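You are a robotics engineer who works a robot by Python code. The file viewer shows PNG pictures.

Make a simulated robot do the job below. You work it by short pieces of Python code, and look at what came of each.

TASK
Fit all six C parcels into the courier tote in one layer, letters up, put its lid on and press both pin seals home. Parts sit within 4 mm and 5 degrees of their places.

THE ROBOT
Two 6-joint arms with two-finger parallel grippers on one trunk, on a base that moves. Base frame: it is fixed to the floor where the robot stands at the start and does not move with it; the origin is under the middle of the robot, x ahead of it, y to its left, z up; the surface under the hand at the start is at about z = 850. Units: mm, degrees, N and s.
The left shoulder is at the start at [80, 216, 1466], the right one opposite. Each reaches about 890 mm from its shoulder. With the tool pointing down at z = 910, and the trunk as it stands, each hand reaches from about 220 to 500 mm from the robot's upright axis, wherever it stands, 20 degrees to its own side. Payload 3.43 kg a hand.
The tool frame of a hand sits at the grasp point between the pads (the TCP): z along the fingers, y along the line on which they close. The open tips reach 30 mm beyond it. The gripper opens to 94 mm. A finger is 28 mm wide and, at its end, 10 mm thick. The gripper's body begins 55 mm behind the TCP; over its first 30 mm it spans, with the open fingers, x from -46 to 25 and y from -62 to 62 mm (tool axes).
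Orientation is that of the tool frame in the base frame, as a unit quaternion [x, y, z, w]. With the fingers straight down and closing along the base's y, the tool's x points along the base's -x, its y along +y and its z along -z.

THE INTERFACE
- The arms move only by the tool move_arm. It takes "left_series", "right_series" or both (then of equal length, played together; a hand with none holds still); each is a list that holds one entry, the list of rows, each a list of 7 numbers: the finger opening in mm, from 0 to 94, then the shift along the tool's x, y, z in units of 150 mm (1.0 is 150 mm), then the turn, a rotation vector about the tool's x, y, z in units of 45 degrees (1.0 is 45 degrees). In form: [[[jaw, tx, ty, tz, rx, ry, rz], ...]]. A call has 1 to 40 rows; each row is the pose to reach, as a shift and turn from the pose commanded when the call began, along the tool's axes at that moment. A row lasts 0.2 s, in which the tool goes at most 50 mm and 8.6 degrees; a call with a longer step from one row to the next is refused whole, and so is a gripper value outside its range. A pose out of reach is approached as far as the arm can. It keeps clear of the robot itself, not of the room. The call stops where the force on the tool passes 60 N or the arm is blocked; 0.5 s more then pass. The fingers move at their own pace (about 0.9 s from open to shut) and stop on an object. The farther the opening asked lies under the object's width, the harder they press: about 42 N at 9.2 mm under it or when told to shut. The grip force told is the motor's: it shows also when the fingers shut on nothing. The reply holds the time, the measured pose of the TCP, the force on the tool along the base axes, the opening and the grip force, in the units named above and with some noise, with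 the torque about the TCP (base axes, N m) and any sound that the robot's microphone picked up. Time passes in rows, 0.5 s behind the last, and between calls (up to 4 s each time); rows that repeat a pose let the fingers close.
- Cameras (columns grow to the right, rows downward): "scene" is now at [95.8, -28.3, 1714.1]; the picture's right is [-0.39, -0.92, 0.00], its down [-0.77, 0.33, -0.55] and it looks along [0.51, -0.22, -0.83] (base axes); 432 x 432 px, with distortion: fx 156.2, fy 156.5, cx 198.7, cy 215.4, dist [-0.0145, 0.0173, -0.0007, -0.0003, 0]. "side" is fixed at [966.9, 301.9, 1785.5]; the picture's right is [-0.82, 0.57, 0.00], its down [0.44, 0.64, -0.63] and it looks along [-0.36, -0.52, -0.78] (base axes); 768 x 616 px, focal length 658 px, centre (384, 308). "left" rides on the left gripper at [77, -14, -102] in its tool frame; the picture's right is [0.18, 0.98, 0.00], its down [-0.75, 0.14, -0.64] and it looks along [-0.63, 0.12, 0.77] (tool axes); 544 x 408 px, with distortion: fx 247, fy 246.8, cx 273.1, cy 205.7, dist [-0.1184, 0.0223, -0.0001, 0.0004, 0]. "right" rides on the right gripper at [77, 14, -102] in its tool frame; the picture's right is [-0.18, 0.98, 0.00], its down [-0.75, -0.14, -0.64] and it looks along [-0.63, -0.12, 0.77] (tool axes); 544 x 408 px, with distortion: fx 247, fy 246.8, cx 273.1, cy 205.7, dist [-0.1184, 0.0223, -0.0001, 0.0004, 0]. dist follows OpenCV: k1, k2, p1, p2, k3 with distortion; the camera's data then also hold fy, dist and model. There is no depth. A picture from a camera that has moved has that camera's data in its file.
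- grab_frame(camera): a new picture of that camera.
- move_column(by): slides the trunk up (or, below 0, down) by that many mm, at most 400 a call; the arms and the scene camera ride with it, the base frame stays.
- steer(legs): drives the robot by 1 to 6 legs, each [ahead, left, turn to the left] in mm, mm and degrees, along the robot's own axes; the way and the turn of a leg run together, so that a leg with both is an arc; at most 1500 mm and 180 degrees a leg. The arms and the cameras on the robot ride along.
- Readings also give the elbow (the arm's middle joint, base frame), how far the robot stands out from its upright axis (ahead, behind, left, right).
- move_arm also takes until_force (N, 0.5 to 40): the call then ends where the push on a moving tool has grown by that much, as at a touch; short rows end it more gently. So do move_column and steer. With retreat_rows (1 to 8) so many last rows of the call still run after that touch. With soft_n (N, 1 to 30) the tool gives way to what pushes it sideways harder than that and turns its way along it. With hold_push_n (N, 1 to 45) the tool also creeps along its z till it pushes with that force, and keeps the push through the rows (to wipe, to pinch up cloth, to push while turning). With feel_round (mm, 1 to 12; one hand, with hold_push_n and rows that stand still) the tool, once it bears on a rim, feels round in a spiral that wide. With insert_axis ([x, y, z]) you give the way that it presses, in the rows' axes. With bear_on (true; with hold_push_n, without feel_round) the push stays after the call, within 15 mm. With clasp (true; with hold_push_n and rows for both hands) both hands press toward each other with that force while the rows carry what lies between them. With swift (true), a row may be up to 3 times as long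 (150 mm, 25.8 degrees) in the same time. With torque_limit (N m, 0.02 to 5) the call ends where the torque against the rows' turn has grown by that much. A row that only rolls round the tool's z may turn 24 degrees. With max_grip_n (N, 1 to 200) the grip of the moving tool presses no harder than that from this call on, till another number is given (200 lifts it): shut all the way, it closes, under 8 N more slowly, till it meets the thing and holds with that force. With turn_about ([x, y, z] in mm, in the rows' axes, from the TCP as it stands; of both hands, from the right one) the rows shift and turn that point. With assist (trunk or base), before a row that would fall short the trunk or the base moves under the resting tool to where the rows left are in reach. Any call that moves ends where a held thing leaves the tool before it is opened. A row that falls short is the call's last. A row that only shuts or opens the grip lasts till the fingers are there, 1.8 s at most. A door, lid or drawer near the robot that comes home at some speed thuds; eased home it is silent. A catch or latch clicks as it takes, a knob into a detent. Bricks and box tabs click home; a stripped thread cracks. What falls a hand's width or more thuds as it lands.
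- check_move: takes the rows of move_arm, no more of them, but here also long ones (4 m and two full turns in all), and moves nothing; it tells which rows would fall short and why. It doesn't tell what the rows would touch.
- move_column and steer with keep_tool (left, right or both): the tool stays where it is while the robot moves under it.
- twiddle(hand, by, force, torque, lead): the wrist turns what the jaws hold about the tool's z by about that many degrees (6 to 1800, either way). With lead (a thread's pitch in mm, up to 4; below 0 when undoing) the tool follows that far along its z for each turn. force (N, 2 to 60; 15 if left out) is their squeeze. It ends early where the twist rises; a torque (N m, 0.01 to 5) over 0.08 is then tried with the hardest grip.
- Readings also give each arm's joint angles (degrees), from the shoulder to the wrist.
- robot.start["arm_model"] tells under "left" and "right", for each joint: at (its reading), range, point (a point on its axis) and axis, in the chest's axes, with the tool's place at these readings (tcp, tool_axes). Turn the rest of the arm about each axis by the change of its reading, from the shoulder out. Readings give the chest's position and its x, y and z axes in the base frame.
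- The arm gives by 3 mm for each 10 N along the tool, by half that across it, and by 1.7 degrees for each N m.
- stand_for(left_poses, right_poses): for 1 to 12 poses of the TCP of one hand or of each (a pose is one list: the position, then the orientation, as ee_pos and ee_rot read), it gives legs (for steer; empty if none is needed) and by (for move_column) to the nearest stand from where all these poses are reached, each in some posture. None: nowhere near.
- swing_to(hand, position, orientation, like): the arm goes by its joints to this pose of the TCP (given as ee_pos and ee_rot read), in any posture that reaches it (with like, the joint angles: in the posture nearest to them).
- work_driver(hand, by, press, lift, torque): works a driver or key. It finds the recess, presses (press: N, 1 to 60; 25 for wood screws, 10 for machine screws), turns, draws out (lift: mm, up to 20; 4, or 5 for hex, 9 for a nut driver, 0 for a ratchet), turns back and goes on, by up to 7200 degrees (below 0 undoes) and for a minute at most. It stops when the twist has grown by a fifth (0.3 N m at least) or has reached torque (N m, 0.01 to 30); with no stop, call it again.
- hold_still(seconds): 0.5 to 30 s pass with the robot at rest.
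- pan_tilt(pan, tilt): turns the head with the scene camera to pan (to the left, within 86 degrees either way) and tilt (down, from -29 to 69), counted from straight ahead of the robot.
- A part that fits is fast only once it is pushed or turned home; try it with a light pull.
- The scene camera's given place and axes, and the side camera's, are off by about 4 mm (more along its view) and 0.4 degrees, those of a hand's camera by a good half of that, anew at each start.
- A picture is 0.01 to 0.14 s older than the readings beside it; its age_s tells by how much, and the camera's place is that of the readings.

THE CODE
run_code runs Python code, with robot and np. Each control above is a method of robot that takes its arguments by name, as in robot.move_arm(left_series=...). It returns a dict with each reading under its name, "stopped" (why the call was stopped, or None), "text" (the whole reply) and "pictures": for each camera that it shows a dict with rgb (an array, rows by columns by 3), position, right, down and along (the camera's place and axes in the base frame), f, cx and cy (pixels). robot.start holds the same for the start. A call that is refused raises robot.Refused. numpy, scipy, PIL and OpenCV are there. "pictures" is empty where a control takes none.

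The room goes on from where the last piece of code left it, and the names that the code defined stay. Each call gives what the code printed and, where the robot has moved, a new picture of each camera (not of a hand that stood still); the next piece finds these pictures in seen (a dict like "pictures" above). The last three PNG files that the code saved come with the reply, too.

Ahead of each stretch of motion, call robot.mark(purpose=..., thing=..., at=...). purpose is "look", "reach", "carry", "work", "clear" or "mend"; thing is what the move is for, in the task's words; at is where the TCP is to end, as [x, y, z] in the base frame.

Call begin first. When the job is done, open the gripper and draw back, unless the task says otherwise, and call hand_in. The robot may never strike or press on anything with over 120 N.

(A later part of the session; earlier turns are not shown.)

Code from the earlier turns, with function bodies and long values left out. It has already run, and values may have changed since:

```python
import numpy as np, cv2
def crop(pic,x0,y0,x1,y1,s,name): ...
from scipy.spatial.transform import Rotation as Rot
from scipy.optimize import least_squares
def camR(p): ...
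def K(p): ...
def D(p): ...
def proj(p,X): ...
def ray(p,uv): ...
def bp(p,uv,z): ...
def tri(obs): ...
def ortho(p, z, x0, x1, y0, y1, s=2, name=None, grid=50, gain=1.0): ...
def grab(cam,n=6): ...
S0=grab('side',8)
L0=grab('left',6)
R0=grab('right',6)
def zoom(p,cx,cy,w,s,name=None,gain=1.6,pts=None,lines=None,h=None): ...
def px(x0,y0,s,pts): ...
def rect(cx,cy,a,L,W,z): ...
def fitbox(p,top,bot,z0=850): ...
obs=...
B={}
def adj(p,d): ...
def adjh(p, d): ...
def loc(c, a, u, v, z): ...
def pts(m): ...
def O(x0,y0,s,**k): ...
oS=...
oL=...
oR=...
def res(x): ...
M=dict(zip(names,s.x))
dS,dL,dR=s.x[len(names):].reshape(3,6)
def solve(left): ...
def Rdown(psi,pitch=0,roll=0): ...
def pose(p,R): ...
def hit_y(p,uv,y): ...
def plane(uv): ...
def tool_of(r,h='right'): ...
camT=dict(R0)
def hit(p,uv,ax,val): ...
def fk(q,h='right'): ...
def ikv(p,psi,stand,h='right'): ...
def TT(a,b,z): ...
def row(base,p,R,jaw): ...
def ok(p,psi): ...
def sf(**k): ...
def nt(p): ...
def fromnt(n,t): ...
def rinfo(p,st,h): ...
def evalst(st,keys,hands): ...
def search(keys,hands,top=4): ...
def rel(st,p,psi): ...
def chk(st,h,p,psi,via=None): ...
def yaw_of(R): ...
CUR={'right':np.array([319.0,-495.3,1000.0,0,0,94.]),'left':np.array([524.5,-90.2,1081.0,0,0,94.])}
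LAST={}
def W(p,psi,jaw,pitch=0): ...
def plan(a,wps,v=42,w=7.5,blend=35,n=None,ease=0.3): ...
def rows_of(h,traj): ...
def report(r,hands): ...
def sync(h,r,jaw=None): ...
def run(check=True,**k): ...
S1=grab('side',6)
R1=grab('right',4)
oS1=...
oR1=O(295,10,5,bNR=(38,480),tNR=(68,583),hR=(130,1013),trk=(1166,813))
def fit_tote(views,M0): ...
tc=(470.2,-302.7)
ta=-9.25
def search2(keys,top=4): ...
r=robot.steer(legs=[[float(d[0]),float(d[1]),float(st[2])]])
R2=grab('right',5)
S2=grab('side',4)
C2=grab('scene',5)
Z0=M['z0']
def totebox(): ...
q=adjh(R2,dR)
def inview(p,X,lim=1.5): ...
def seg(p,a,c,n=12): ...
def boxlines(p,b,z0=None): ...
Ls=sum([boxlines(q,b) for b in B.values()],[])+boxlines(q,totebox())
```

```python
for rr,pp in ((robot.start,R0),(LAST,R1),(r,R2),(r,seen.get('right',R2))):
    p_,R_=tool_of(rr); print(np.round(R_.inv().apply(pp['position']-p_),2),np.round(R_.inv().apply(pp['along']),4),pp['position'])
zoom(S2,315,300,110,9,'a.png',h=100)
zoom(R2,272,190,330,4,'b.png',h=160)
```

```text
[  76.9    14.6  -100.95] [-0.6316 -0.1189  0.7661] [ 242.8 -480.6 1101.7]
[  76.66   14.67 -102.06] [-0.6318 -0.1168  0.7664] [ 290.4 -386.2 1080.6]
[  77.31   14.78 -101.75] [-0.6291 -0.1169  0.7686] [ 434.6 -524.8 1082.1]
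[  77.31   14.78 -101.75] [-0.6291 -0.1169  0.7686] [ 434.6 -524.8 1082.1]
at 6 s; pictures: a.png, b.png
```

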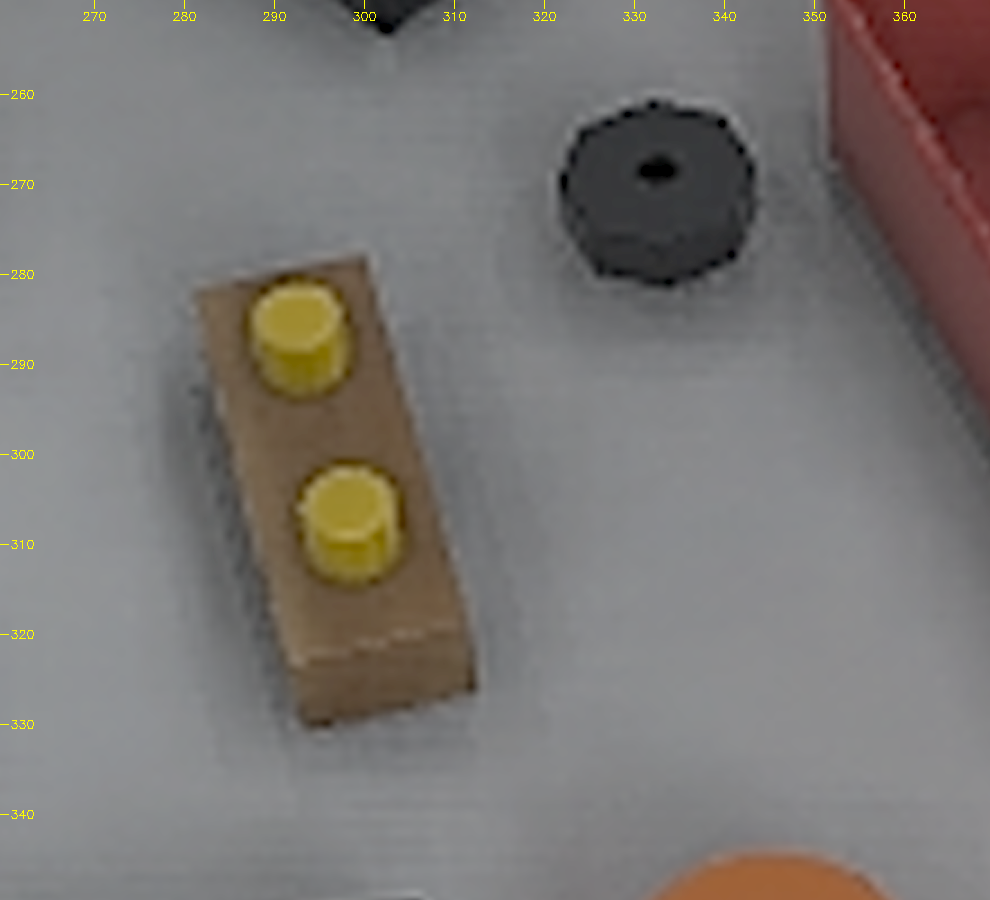

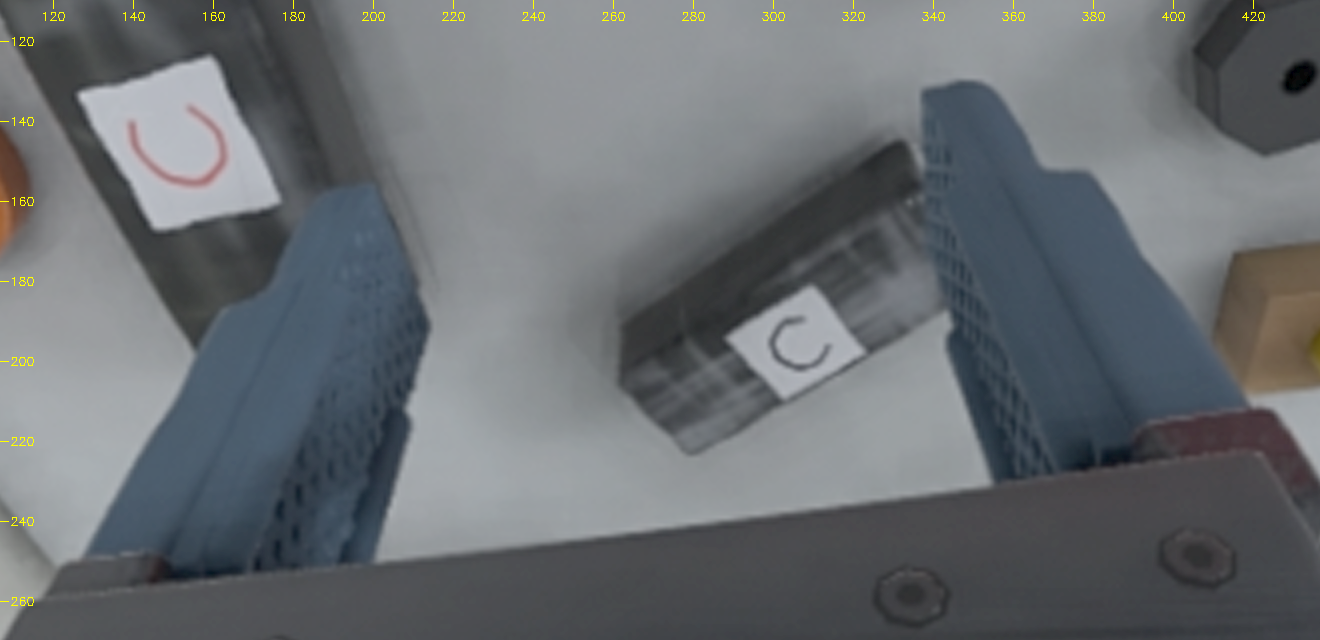

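```python
MOUNT=np.array([77.0,14.5,-101.6]); 
MR=camR(camT); 
MR=np.array([[-0.1845,0.9828,0.0],[-0.7540,-0.1415,-0.6414],[-0.6305,-0.1183,0.7672]]); u_,s_,vt_=np.linalg.svd(MR); MR=u_@vt_
camT['position']=MOUNT.copy(); camT['right'],camT['down'],camT['along']=MR
def tcp_from_cam(p):
    Rt=camR(p).T@MR; return p['position']-Rt@MOUNT,Rot.from_matrix(Rt)
PAR={'tx0':438.8,'ty0':-360.5,'ta0':-12.3,'tx':470.2,'ty':-302.7,'ta':-9.25,'L':235.,'W':172.,'H':50.,'d':134.,'z0':852.,'wall':3.,'fl':3.,
     'lx':616.,'ly':26.7,'la':-10.7,'lL':234.5,'lW':172.5,'lz':4.,'tu':71.7,'tv':42.6,'tz':40.,'sy1':24.,'sy2':40.,'sz':-64.,'sx':25.}
for c in 'SRL':
    for i in range(6): PAR[c+str(i)]=0.
PRI={'sx':(25,.5),'fl':(3,1),'z0':(850,3)}
for i in range(6): PRI['S%d'%i]=(0,4 if i<3 else .4); PRI['R%d'%i]=PRI['L%d'%i]=(0,2.3 if i<3 else .25)
def addpt(n,X):
    for a,v in zip('xyz',X): PAR[n+'.'+a]=float(v)
def totepts(m,sfx=''):
    T=lambda u,v,z:loc((m['tx'+sfx],m['ty'+sfx]),m['ta'+sfx],u,v,m['z0']+z); L,W_,H,w=m['L']/2,m['W']/2,m['H'],m['wall']; Q={}
    for n,(i,j) in dict(FR=(-1,1),NR=(-1,-1),FL=(1,1),NL=(1,-1)).items():
        Q['t'+n]=T(i*L,j*W_,H);Q['b'+n]=T(i*L,j*W_,0);Q['i'+n]=T(i*(L-w),j*(W_-w),H);Q['f'+n]=T(i*(L-w),j*(W_-w),m['fl'])
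    Q.update(hR=T(-m['d'],0,H),hL=T(m['d'],0,H),trk=T(m['tu'],m['tv'],m['tz']),trkb=T(m['tu'],m['tv'],m['fl']),trkF=T(m['tu'],W_-w,m['tz']),trkFb=T(m['tu'],W_-w,m['fl']),trkLb=T(L-w,m['tv'],m['fl']),trkL=T(L-w,m['tv'],m['tz']))
    return {k+sfx:v for k,v in Q.items()}
def allpts(m):
    Q={**totepts(m,'0'),**totepts(m)}
    Ld=lambda u,v:loc((m['lx'],m['ly']),m['la'],u,v,m['z0']+m['lz']);a,b=m['lL']/2,m['lW']/2
    Q.update(lFR=Ld(-a,b),lNR=Ld(-a,-b),lFL=Ld(a,b),lNL=Ld(a,-b),lhR=Ld(-m['d'],0),lhL=Ld(m['d'],0))
    for k in m:
        if k.endswith('.x'): n=k[:-2]; Q[n]=np.array([m[n+'.x'],m[n+'.y'],m[n+'.z']])
    for i,y in enumerate((-m['sy2'],-m['sy1'],m['sy1'],m['sy2'])): Q['scr%d'%i]=np.array([m['sx'],y,m['sz']])
    return Q
def camc(p,c,m=None):
    m=m or PAR; d=np.array([m[c+str(i)] for i in range(6)]); return (adj if c=='S' else adjh)(p,d)
def s0(o): return {(k+'0' if k[0]!='l' else k):v for k,v in o.items()}
def centroid(p,uv,rad=4,dark=True):
    x,y=int(round(uv[0])),int(round(uv[1])); g=p['rgb'][y-rad:y+rad+1,x-rad:x+rad+1,0].astype(float)
    g=(np.median(np.r_[g[0],g[-1],g[:,0],g[:,-1]])-g)*(1 if dark else -1); g=np.clip(g-0.3*g.max(),0,None)
    Y,X=np.mgrid[-rad:rad+1,-rad:rad+1]; return np.array([x+(g*X).sum()/g.sum(),y+(g*Y).sum()/g.sum()])
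addpt('nut',(578,-420,870));addpt('cone',(455,-735,885));addpt('disc',(670,-245,885));addpt('pinR',(662,-428,890));addpt('pinL',(678,-380,890))
VIEWS=[(S0,'S',s0(oS),.4),(L0,'L',{**s0(oL),**O(0,0,8,nut=(105,772),iFL0=(930,735))},.5),(R0,'R',{**s0(oR),**O(270,90,5,iNR0=(273,206)),'cone':centroid(R0,(106.5,242.5))},.4),
 (S1,'S',{**oS1,**O(340,195,7,iFR=(103,380),iNR=(652,194),fNR=(650,316))},.4),
 (S2,'S',{**O(260,250,9,nut=(657,168),pinR=(298,316),pinL=(349,503)),'cone':centroid(S0,(303,149),3),'disc':centroid(S2,(344.6,357.4),5)},.3),
 (R1,'R',{**oR1,**O(295,10,5,iNR=(103,592),trkb=(1042,720),trkF=(1131,962),trkFb=(1017,857),trkLb=(1222,661),disc=(1072,1181))},.5),
 (R2,'R',{**O(255,0,4.5,tFR=(868,441),iFR=(893,415),bFR=(728,355),nut=(795,581),pinR=(865,903),pinL=(1057,876)),**O(40,35,6,cone=(202,785))},.5),
 (camT,'R',{'scr0':(120,280.7),'scr1':(174.3,276),'scr2':(334.3,258.3),'scr3':(405.7,249)},.4)]
FING=[((14,-40,30),(200.5,155.5)),((-14,-40,30),(214,190.5)),((14,40,30),(336.8,131)),((-14,40,30),(337.8,172))]
def bundle(show=True):
    ks=list(PAR)
    def f(x,det=False):
        m=dict(zip(ks,x));Q=allpts(m);r=[];info=[]
        for vi,(p,c,o,sg) in enumerate(VIEWS):
            q=camc(p,c,m); e=proj(q,[Q[k] for k in o])-np.array(list(o.values())); r+=list(e.ravel()/sg)
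            info+=[(vi,k,np.round(v,1).tolist()) for k,v in zip(o,e) if np.abs(v).max()>2.2*sg]
        q=camc(camT,'R',m); e=proj(q,[a for a,b in FING])-[b for a,b in FING]; r+=list(e.ravel()/1.2); info.append(np.round(e,1).tolist())
        r+=[(m[k]-a)/b for k,(a,b) in PRI.items()]
        return info if det else np.array(r)
    s=least_squares(f,[PAR[k] for k in ks],loss='soft_l1',f_scale=2); PAR.update(dict(zip(ks,s.x)))
    sd=np.sqrt(np.diag(np.linalg.pinv(s.jac.T@s.jac)))
    if show: print(', '.join('%s %.2f(%.1f)'%(k,v,e) for k,v,e in zip(ks,s.x,sd))); print('rms',np.sqrt(np.mean(s.fun**2)),f(s.x,True))
bundle()
Z0=PAR['z0']
for k,(t,b) in obs.items():
    B[k],e=fitbox(camc(S0,'S'),t,b,Z0); print(k,np.round(B[k],1),round(e,2))
q=camc(R2,'R'); print(bp(q,px(40,35,6,[(278,243),(632,128)]),Z0+31),bp(q,px(40,35,6,[(730,97)]),Z0),rect(*B['P2'][:5],0))
```

```text
tx0 439.19(0.6), ty0 -359.99(0.5), ta0 -12.30(0.1), tx 470.79(0.5), ty -302.70(0.5), ta -9.54(0.1), L 233.90(0.5), W 171.59(0.3), H 49.98(0.4), d 133.40(0.3), z0 852.62(1.0), wall 3.79(0.2), fl 3.48(0.5), lx 615.70(0.9), ly 25.44(1.0), la -10.74(0.1), lL 233.23(0.7), lW 171.94(0.6), lz 4.42(0.7), tu 72.92(0.3), tv 42.03(0.3), tz 41.78(0.5), sy1 20.91(0.3), sy2 38.16(0.5), sz -63.83(0.8), sx 24.73(0.5), S0 0.26(2.5), S1 -0.92(2.1), S2 -6.47(2.6), S3 0.02(0.1), S4 -0.13(0.1), S5 -0.03(0.1), R0 1.35(0.2), R1 1.58(0.5), R2 2.32(1.0), R3 -0.08(0.1), R4 0.12(0.1), R5 -0.02(0.1), L0 -0.77(1.1), L1 -0.93(1.3), L2 -1.18(1.1), L3 0.09(0.2), L4 -0.01(0.1), L5 -0.09(0.1), nut.x 577.54(0.7), nut.y -433.14(0.6), nut.z 871.14(1.1), cone.x 449.65(0.8), cone.y -759.97(1.0), cone.z 880.05(1.3), disc.x 670.39(0.9), disc.y -244.50(0.9), disc.z 880.87(1.2), pinR.x 662.93(0.8), pinR.y -429.14(0.7), pinR.z 884.24(1.1), pinL.x 678.17(0.9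), pinL.y -381.54(0.8), pinL.z 883.84(1.2)
rms 0.838752419057744 [(3, 'bFR', [0.2, -1.2]), (3, 'fNR', [-1.3, -0.6]), (6, 'bFR', [0.6, 2.1]), [[0.5, -1.0], [2.1, 1.0], [0.1, -0.3], [0.5, 0.5]]]
P1 [ 687.1 -731.8   81.5   96.    54.2   31. ] 0.19
P2 [ 474.5 -665.8  163.8  135.7   53.7   30.9] 0.23
P3 [ 590.3 -565.4  102.1   96.7   33.9   25.7] 0.35
P4 [ 802.2 -405.9   44.9   55.3   35.3   24.1] 0.51
P5 [ 796.9 -301.8  155.7  156.3   54.6   28.2] 0.17
P6 [ 777.1 -194.1  163.6   74.9   34.9   23.8] 0.37
[[ 401.0813121  -671.10908663  883.61961464]
 [ 415.78640324 -619.77488596  883.61961464]] [[ 416.47484648 -619.62236783  852.61961464]] [[ 401.86857145 -672.68922501    0.        ]
 [ 416.85666408 -621.07318545    0.        ]
 [ 547.1973774  -658.92108509    0.        ]
 [ 532.20928477 -710.53712464    0.        ]]
at 6 s; pictures: none, as the robot has not moved
```

```python
def truepose(r,h='right'):
    return tcp_from_cam(r['pictures'][h])
p_,R_=tcp_from_cam(R2); print(p_,yaw_of(R_)); CUR['right'][:3]=p_; CUR['right'][3]=yaw_of(R_); CUR['right'][5]=80
def hold(x,n,jaw=None):
    x=np.array(x,float).copy()
    if jaw is not None: x[5]=jaw
    return [x]*n
def go(wps,tail=(),**k):
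    pk={a:k.pop(a) for a in ('v','w','blend','n') if a in k}
    tr=list(plan(CUR['right'],wps,**pk)) if wps else []
    tr+=list(tail)
    r=run(right=tr,**k)
    if r is not None and 'right' in r['pictures']:
        p,R=tcp_from_cam(r['pictures']['right']); print('cam-derived',np.round(p,1),'yaw %.2f'%yaw_of(R),'err',np.round(p-CUR['right'][:3],1),'rows',len(tr))
    return r
g=W([473.7,-664.5,898],-16.1,74)
robot.mark(purpose='reach',thing='long C parcel right of the tote',at=list(g[:3]))
r=go([W([473.7,-664.5,962],-16.1,74),g],blend=30,v=30,tail=hold(g,1)+hold(g,1,0),max_grip_n=20)
```

```text
[ 504.75411199 -560.50699054  980.78257111] -16.086401106860457
right t 9.6 pos [ 472.6 -669.3  898.8] yaw -16.0 tilt [-0.  -0.2] err [-1.1 -4.8  0.8] F [-0.8, -0.9, 0.8] gap 59.1 grip 18.8
stopped: None | chest [106.1, -177.4, 1465.2] ['left_mean force: [0.25, -0.02, 0.14]', 'right_mean force: [0.13, -0.02, 0.04]']
at 10 s; pictures: scene, right, left, side
```

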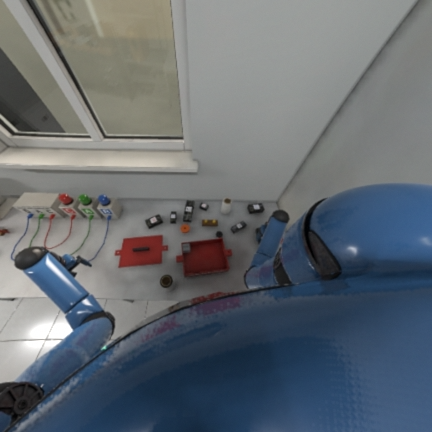

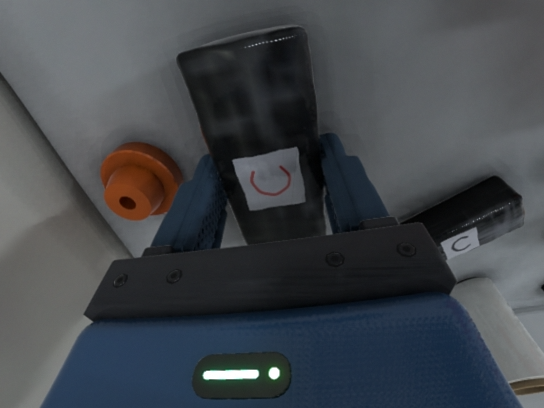

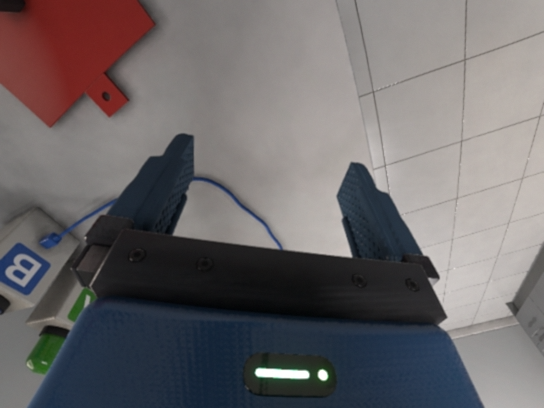

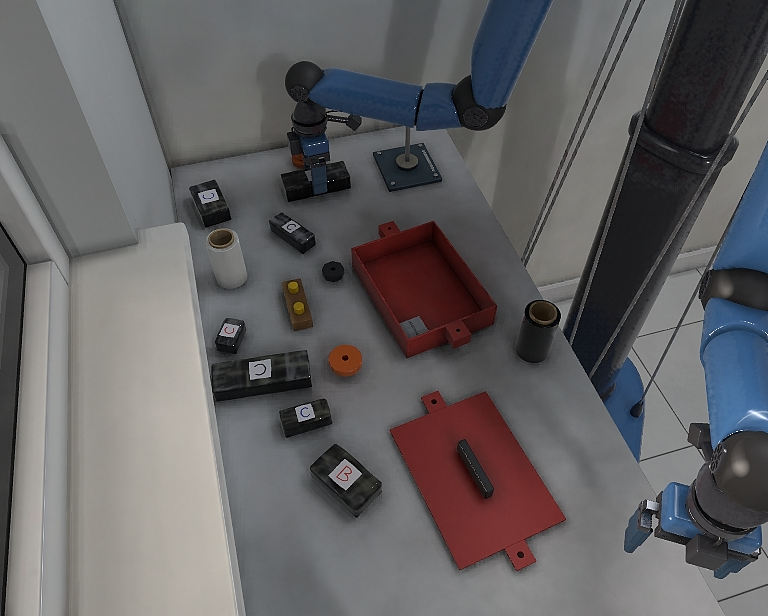

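```python
print(r['text'])
R3=grab('right',5);S3=grab('side',4)
p_,R_=tcp_from_cam(R3); print(p_,yaw_of(R_))
zoom(R3,262,135,240,5,'a.png',h=240,gain=2.0)
zoom(S3,318,170,100,10,'b.png',h=80,gain=2.0)
```

```text
t: 9.6
left_ee_pos: [526.3, 283.0, 1001.3]
left_ee_rot: [-0.329, 0.944, 0.0, 0.001]
left_wrist_force: [-0.5, -0.1, -0.1]
left_mean force: [0.25, -0.02, 0.14]
left_torque: [-0.01, 0.01, 0.01]
left_finger_gap: 94.0
left_finger_force: 0.0
left_joint angles: [26.8, 14.3, 0.0, 97.3, 0.1, -111.5, 5.3]
left_elbow: [267.4, 111.3, 1122.6]
right_ee_pos: [472.6, -669.3, 898.8]
right_ee_rot: [0.139, 0.99, -0.002, 0.0]
right_wrist_force: [-0.8, -0.9, 0.8]
right_mean force: [0.13, -0.02, 0.04]
right_torque: [0.02, 0.1, -0.04]
right_finger_gap: 59.1
right_finger_force: 18.8
right_joint angles: [53.7, 5.0, 0.0, 90.7, -0.1, -95.5, -31.3]
right_elbow: [259.3, -432.9, 1107.4]
right joints allow a turn about the tool's z of: [200.0, -140.0]
trunk travel left (down, up): [-797.0, 43.0]
robot x, y, heading: [108.6, -177.9, 6.2]
stands out: [519.0, 404.0, 472.0, 583.0]
chest position: [106.1, -177.4, 1465.2]
chest axes: [[0.9938, 0.1111, -0.0001], [-0.1111, 0.9938, 0.0], [0.0001, 0.0, 1.0]]
head pan, tilt: [-23.2, 56.5]
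[ 474.09414438 -668.66508663  896.78715656] -16.030910580587037
at 10 s; pictures: a.png, b.png
```

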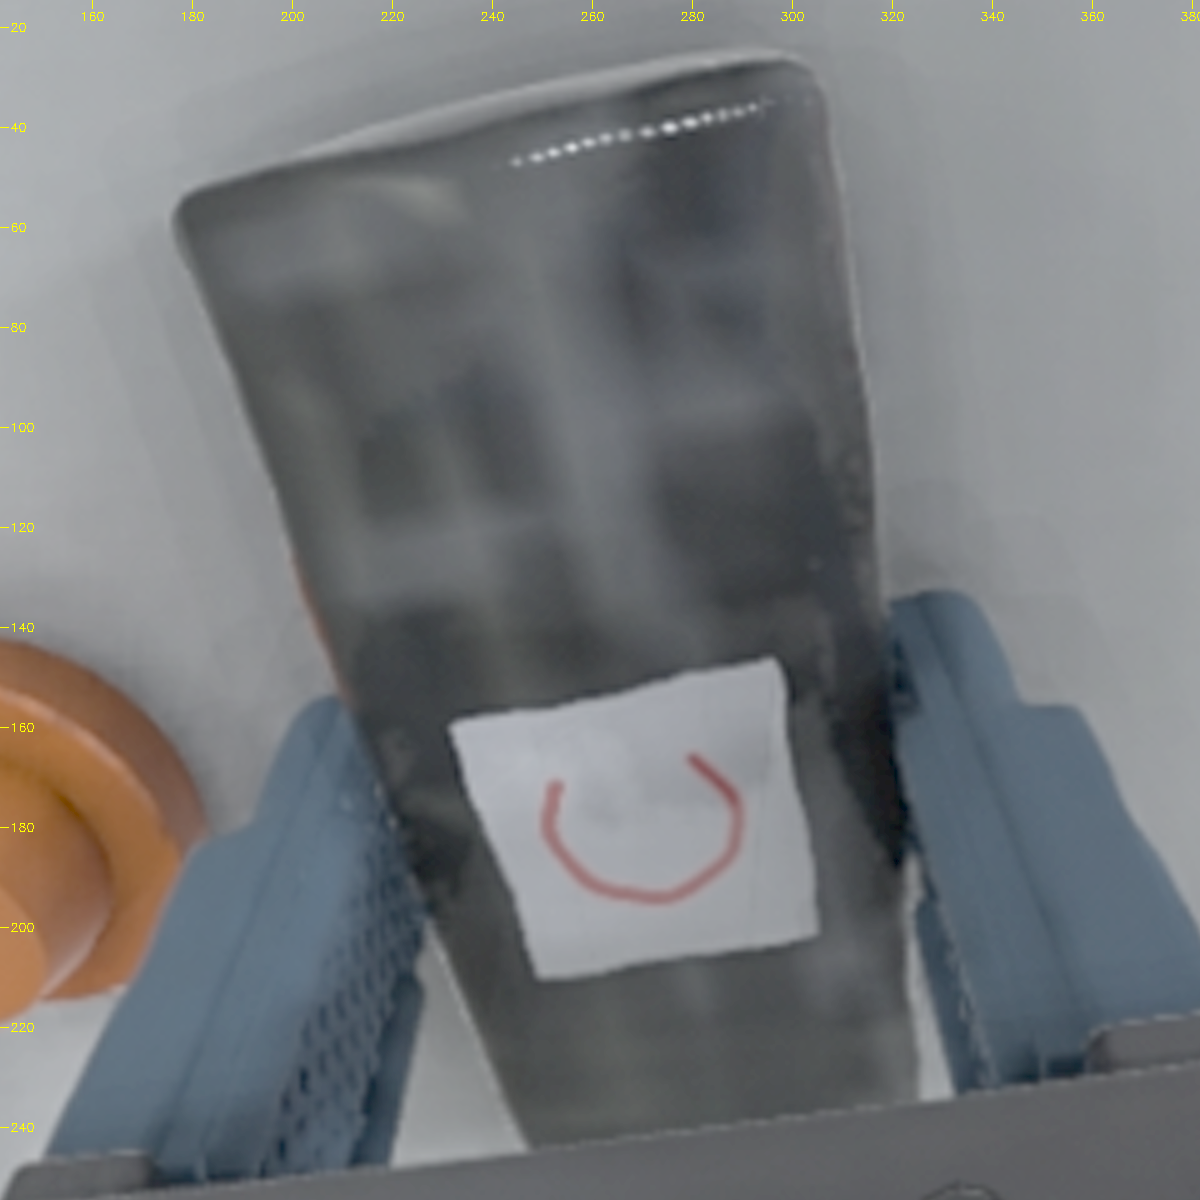

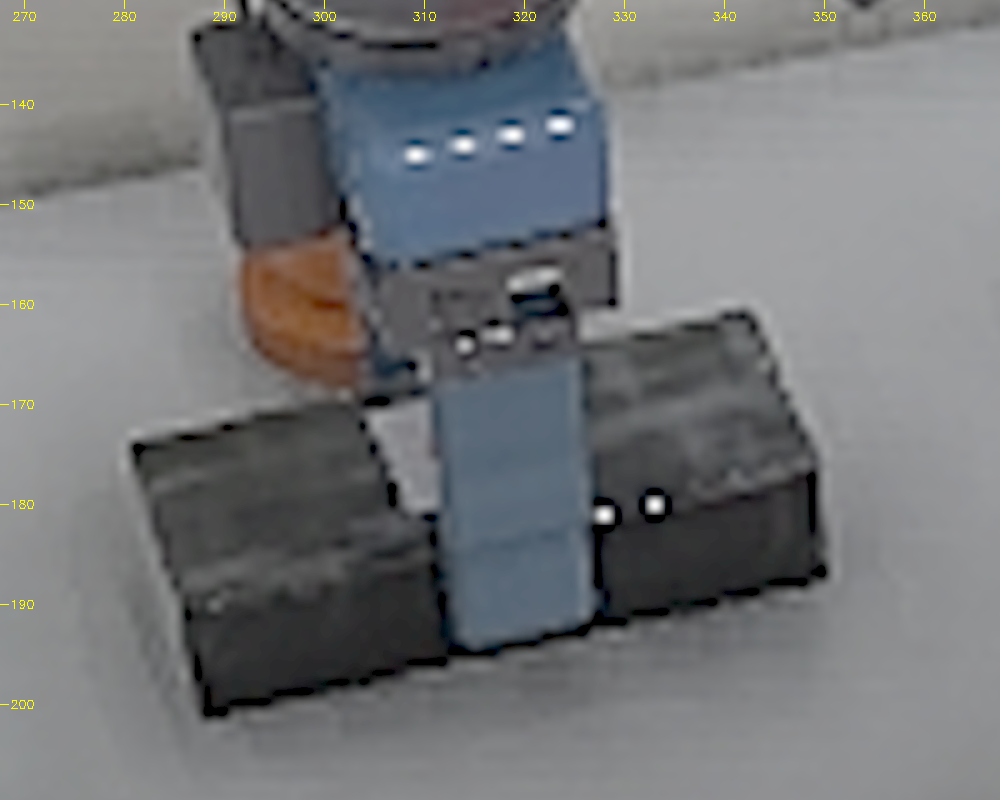

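```python
cT=camc(camT,'R')
for z in (14,20):
    print(z,'left',np.round(hit(cT,px(142,15,5,[(172,215),(250,440),(335,685),(430,915),(525,1148)]),2,z),1).tolist())
    print(z,'right',np.round(hit(cT,px(142,15,5,[(828,100),(862,350),(888,600),(915,900),(918,1098)]),2,z),1).tolist())
    print(z,'end',np.round(hit(cT,px(142,15,5,[(195,187),(450,120),(650,72),(795,55)]),2,z),1).tolist())
print('label',np.round(hit(cT,px(142,15,5,[(450,721),(778,656),(820,933),(537,980)]),2,13),1).tolist())
print('label R2',np.round(bp(camc(R2,'R'),px(40,35,6,[(517,589),(722,532),(826,753),(638,799)]),884),1).tolist())
print('tips',np.round(hit(cT,px(142,15,5,[(888,600),(970,595),(340,697),(305,708)]),2,30),1).tolist())
```

```text
14 left [[67.4, -27.7, 14.0], [47.8, -28.0, 14.0], [22.1, -28.7, 14.0], [-8.8, -27.9, 14.0], [-51.0, -27.4, 14.0]]
14 right [[64.9, 27.2, 14.0], [44.9, 27.9, 14.0], [20.8, 28.2, 14.0], [-17.2, 28.6, 14.0], [-51.0, 27.2, 14.0]]
14 end [[69.0, -25.0, 14.0], [69.1, -2.8, 14.0], [69.3, 13.6, 14.0], [68.5, 25.1, 14.0]]
20 left [[67.1, -30.0, 20.0], [46.5, -30.3, 20.0], [19.4, -31.0, 20.0], [-13.2, -30.2, 20.0], [-57.5, -29.6, 20.0]]
20 right [[64.4, 27.9, 20.0], [43.3, 28.6, 20.0], [18.0, 28.9, 20.0], [-22.0, 29.3, 20.0], [-57.6, 27.9, 20.0]]
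20 end [[68.8, -27.1, 20.0], [68.9, -3.7, 20.0], [69.1, 13.6, 20.0], [68.2, 25.6, 20.0]]
label [[16.2, -17.8, 13.0], [17.2, 16.7, 13.0], [-19.3, 17.1, 13.0], [-20.2, -17.7, 13.0]]
label R2 [[452.8, -678.1, 884.0], [461.5, -644.7, 884.0], [496.4, -654.6, 884.0], [488.4, -687.7, 884.0]]
tips [[13.3, 30.0, 30.0], [12.4, 39.2, 30.0], [13.3, -34.8, 30.0], [12.7, -39.4, 30.0]]
at 10 s; pictures: none, as the robot has not moved
```

```python
def resync(p=None):
    p=p or robot.grab_frame(camera='right')['pictures']['right']
    t,R=tcp_from_cam(p); c=CUR['right']; y=yaw_of(R); y=c[3]+(y-c[3]+180)%360-180
    print('true',np.round(t,1),'yaw %.2f'%y,'tilt',np.round(np.degrees(R.apply([0,0,1])[:2]),2),'diff',np.round(t-c[:3],1),round(y-c[3],2))
    c[:3]=t; c[3]=y
def go(wps,tail=(),**k):
    pk={a:k.pop(a) for a in ('v','w','blend','n') if a in k}
    tr=list(plan(CUR['right'],wps,**pk)) if wps else []
    return run(right=tr+list(tail),**k)
def TT(a,b,z):
    return loc((PAR['tx'],PAR['ty']),PAR['ta'],PAR['L']/2-PAR['wall']-a,PAR['W']/2-PAR['wall']-b,z)
def ab(p):
    a=np.radians(PAR['ta']); d=np.array(p,float)[...,:2]-[PAR['tx'],PAR['ty']]
    return np.stack([PAR['L']/2-PAR['wall']-d@[-np.sin(a),np.cos(a)],PAR['W']/2-PAR['wall']-d@[np.cos(a),np.sin(a)]],-1)
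print(tcp_from_cam(R1)[0]); resync()
c=CUR['right'].copy(); ta=PAR['ta']
h=W(TT(151,51,962),ta-90,0)
robot.mark(purpose='carry',thing='long C parcel into the tote',at=list(TT(155,51,901)))
r=go([W(np.r_[c[:2],975],c[3]-8,0),W(TT(165,51,975),ta-85,0),h],blend=[40,15],tail=hold(h,1))
```

```text
[ 356.10557426 -429.27176903  979.16326985]
true [ 474.1 -668.7  896.8] yaw -16.03 tilt [-0.   -0.15] diff [ 0.4 -4.2 -1.2] 0.07
right t 13.6 pos [ 496.2 -345.8  961.3] yaw -99.7 tilt [-0.2  0. ] err [ 1.1 -0.7 -0.7] F [-0.4, -1.0, -1.5] gap 59.1 grip 19.0
stopped: None | chest [106.3, -177.4, 1465.2] []
at 14 s; pictures: scene, right, side
```

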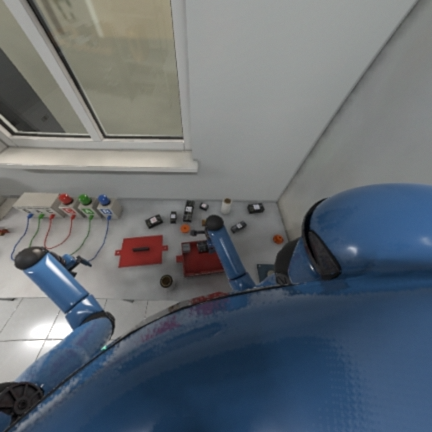

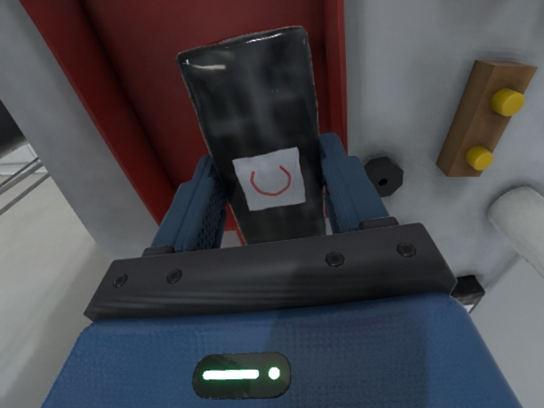

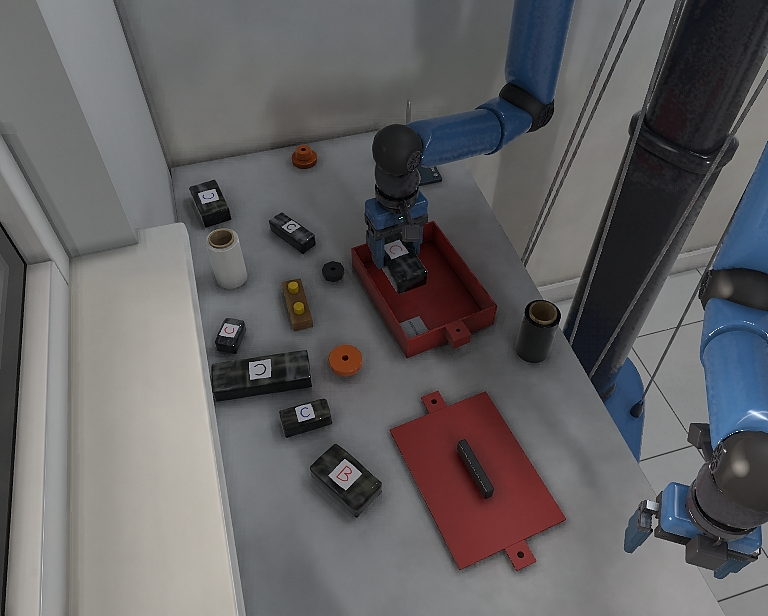

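```python
R4=grab('right',5);S4=grab('side',4)
def totelines(p):
    Q=totepts(PAR);L=[];o=['FR','NR','NL','FL']
    for t in 'ti':
        for i in range(4): L.append(seg(p,Q[t+o[i]],Q[t+o[(i+1)%4]],30))
    for i in range(4): L.append(seg(p,Q['f'+o[i]],Q['f'+o[(i+1)%4]],30))
    L+=[seg(p,Q['trkF'],Q['trk']),seg(p,Q['trk'],Q['trkL'])]
    return L
def marks(p):
    Q=allpts(PAR); X=np.array([Q[k] for k in ('nut','cone','disc','pinR','pinL','hR','hL')]); X=X[inview(p,X)]
    return proj(p,X) if len(X) else None
q=camc(R4,'R')
zoom(q,420,125,240,5,'a.png',h=250,lines=totelines(q),pts=marks(q))
zoom(q,140,125,260,5,'b.png',h=250,lines=totelines(q),pts=marks(q))
q=camc(S4,'S');zoom(q,425,280,170,7,'c.png',h=170,lines=totelines(q),pts=marks(q))
resync(R4)
```

```text
true [ 497.3 -343.   961.9] yaw -99.58 tilt [-0.12 -0.07] diff [ 2.2  2.1 -0.1] -0.04
at 14 s; pictures: a.png, b.png, c.png
```

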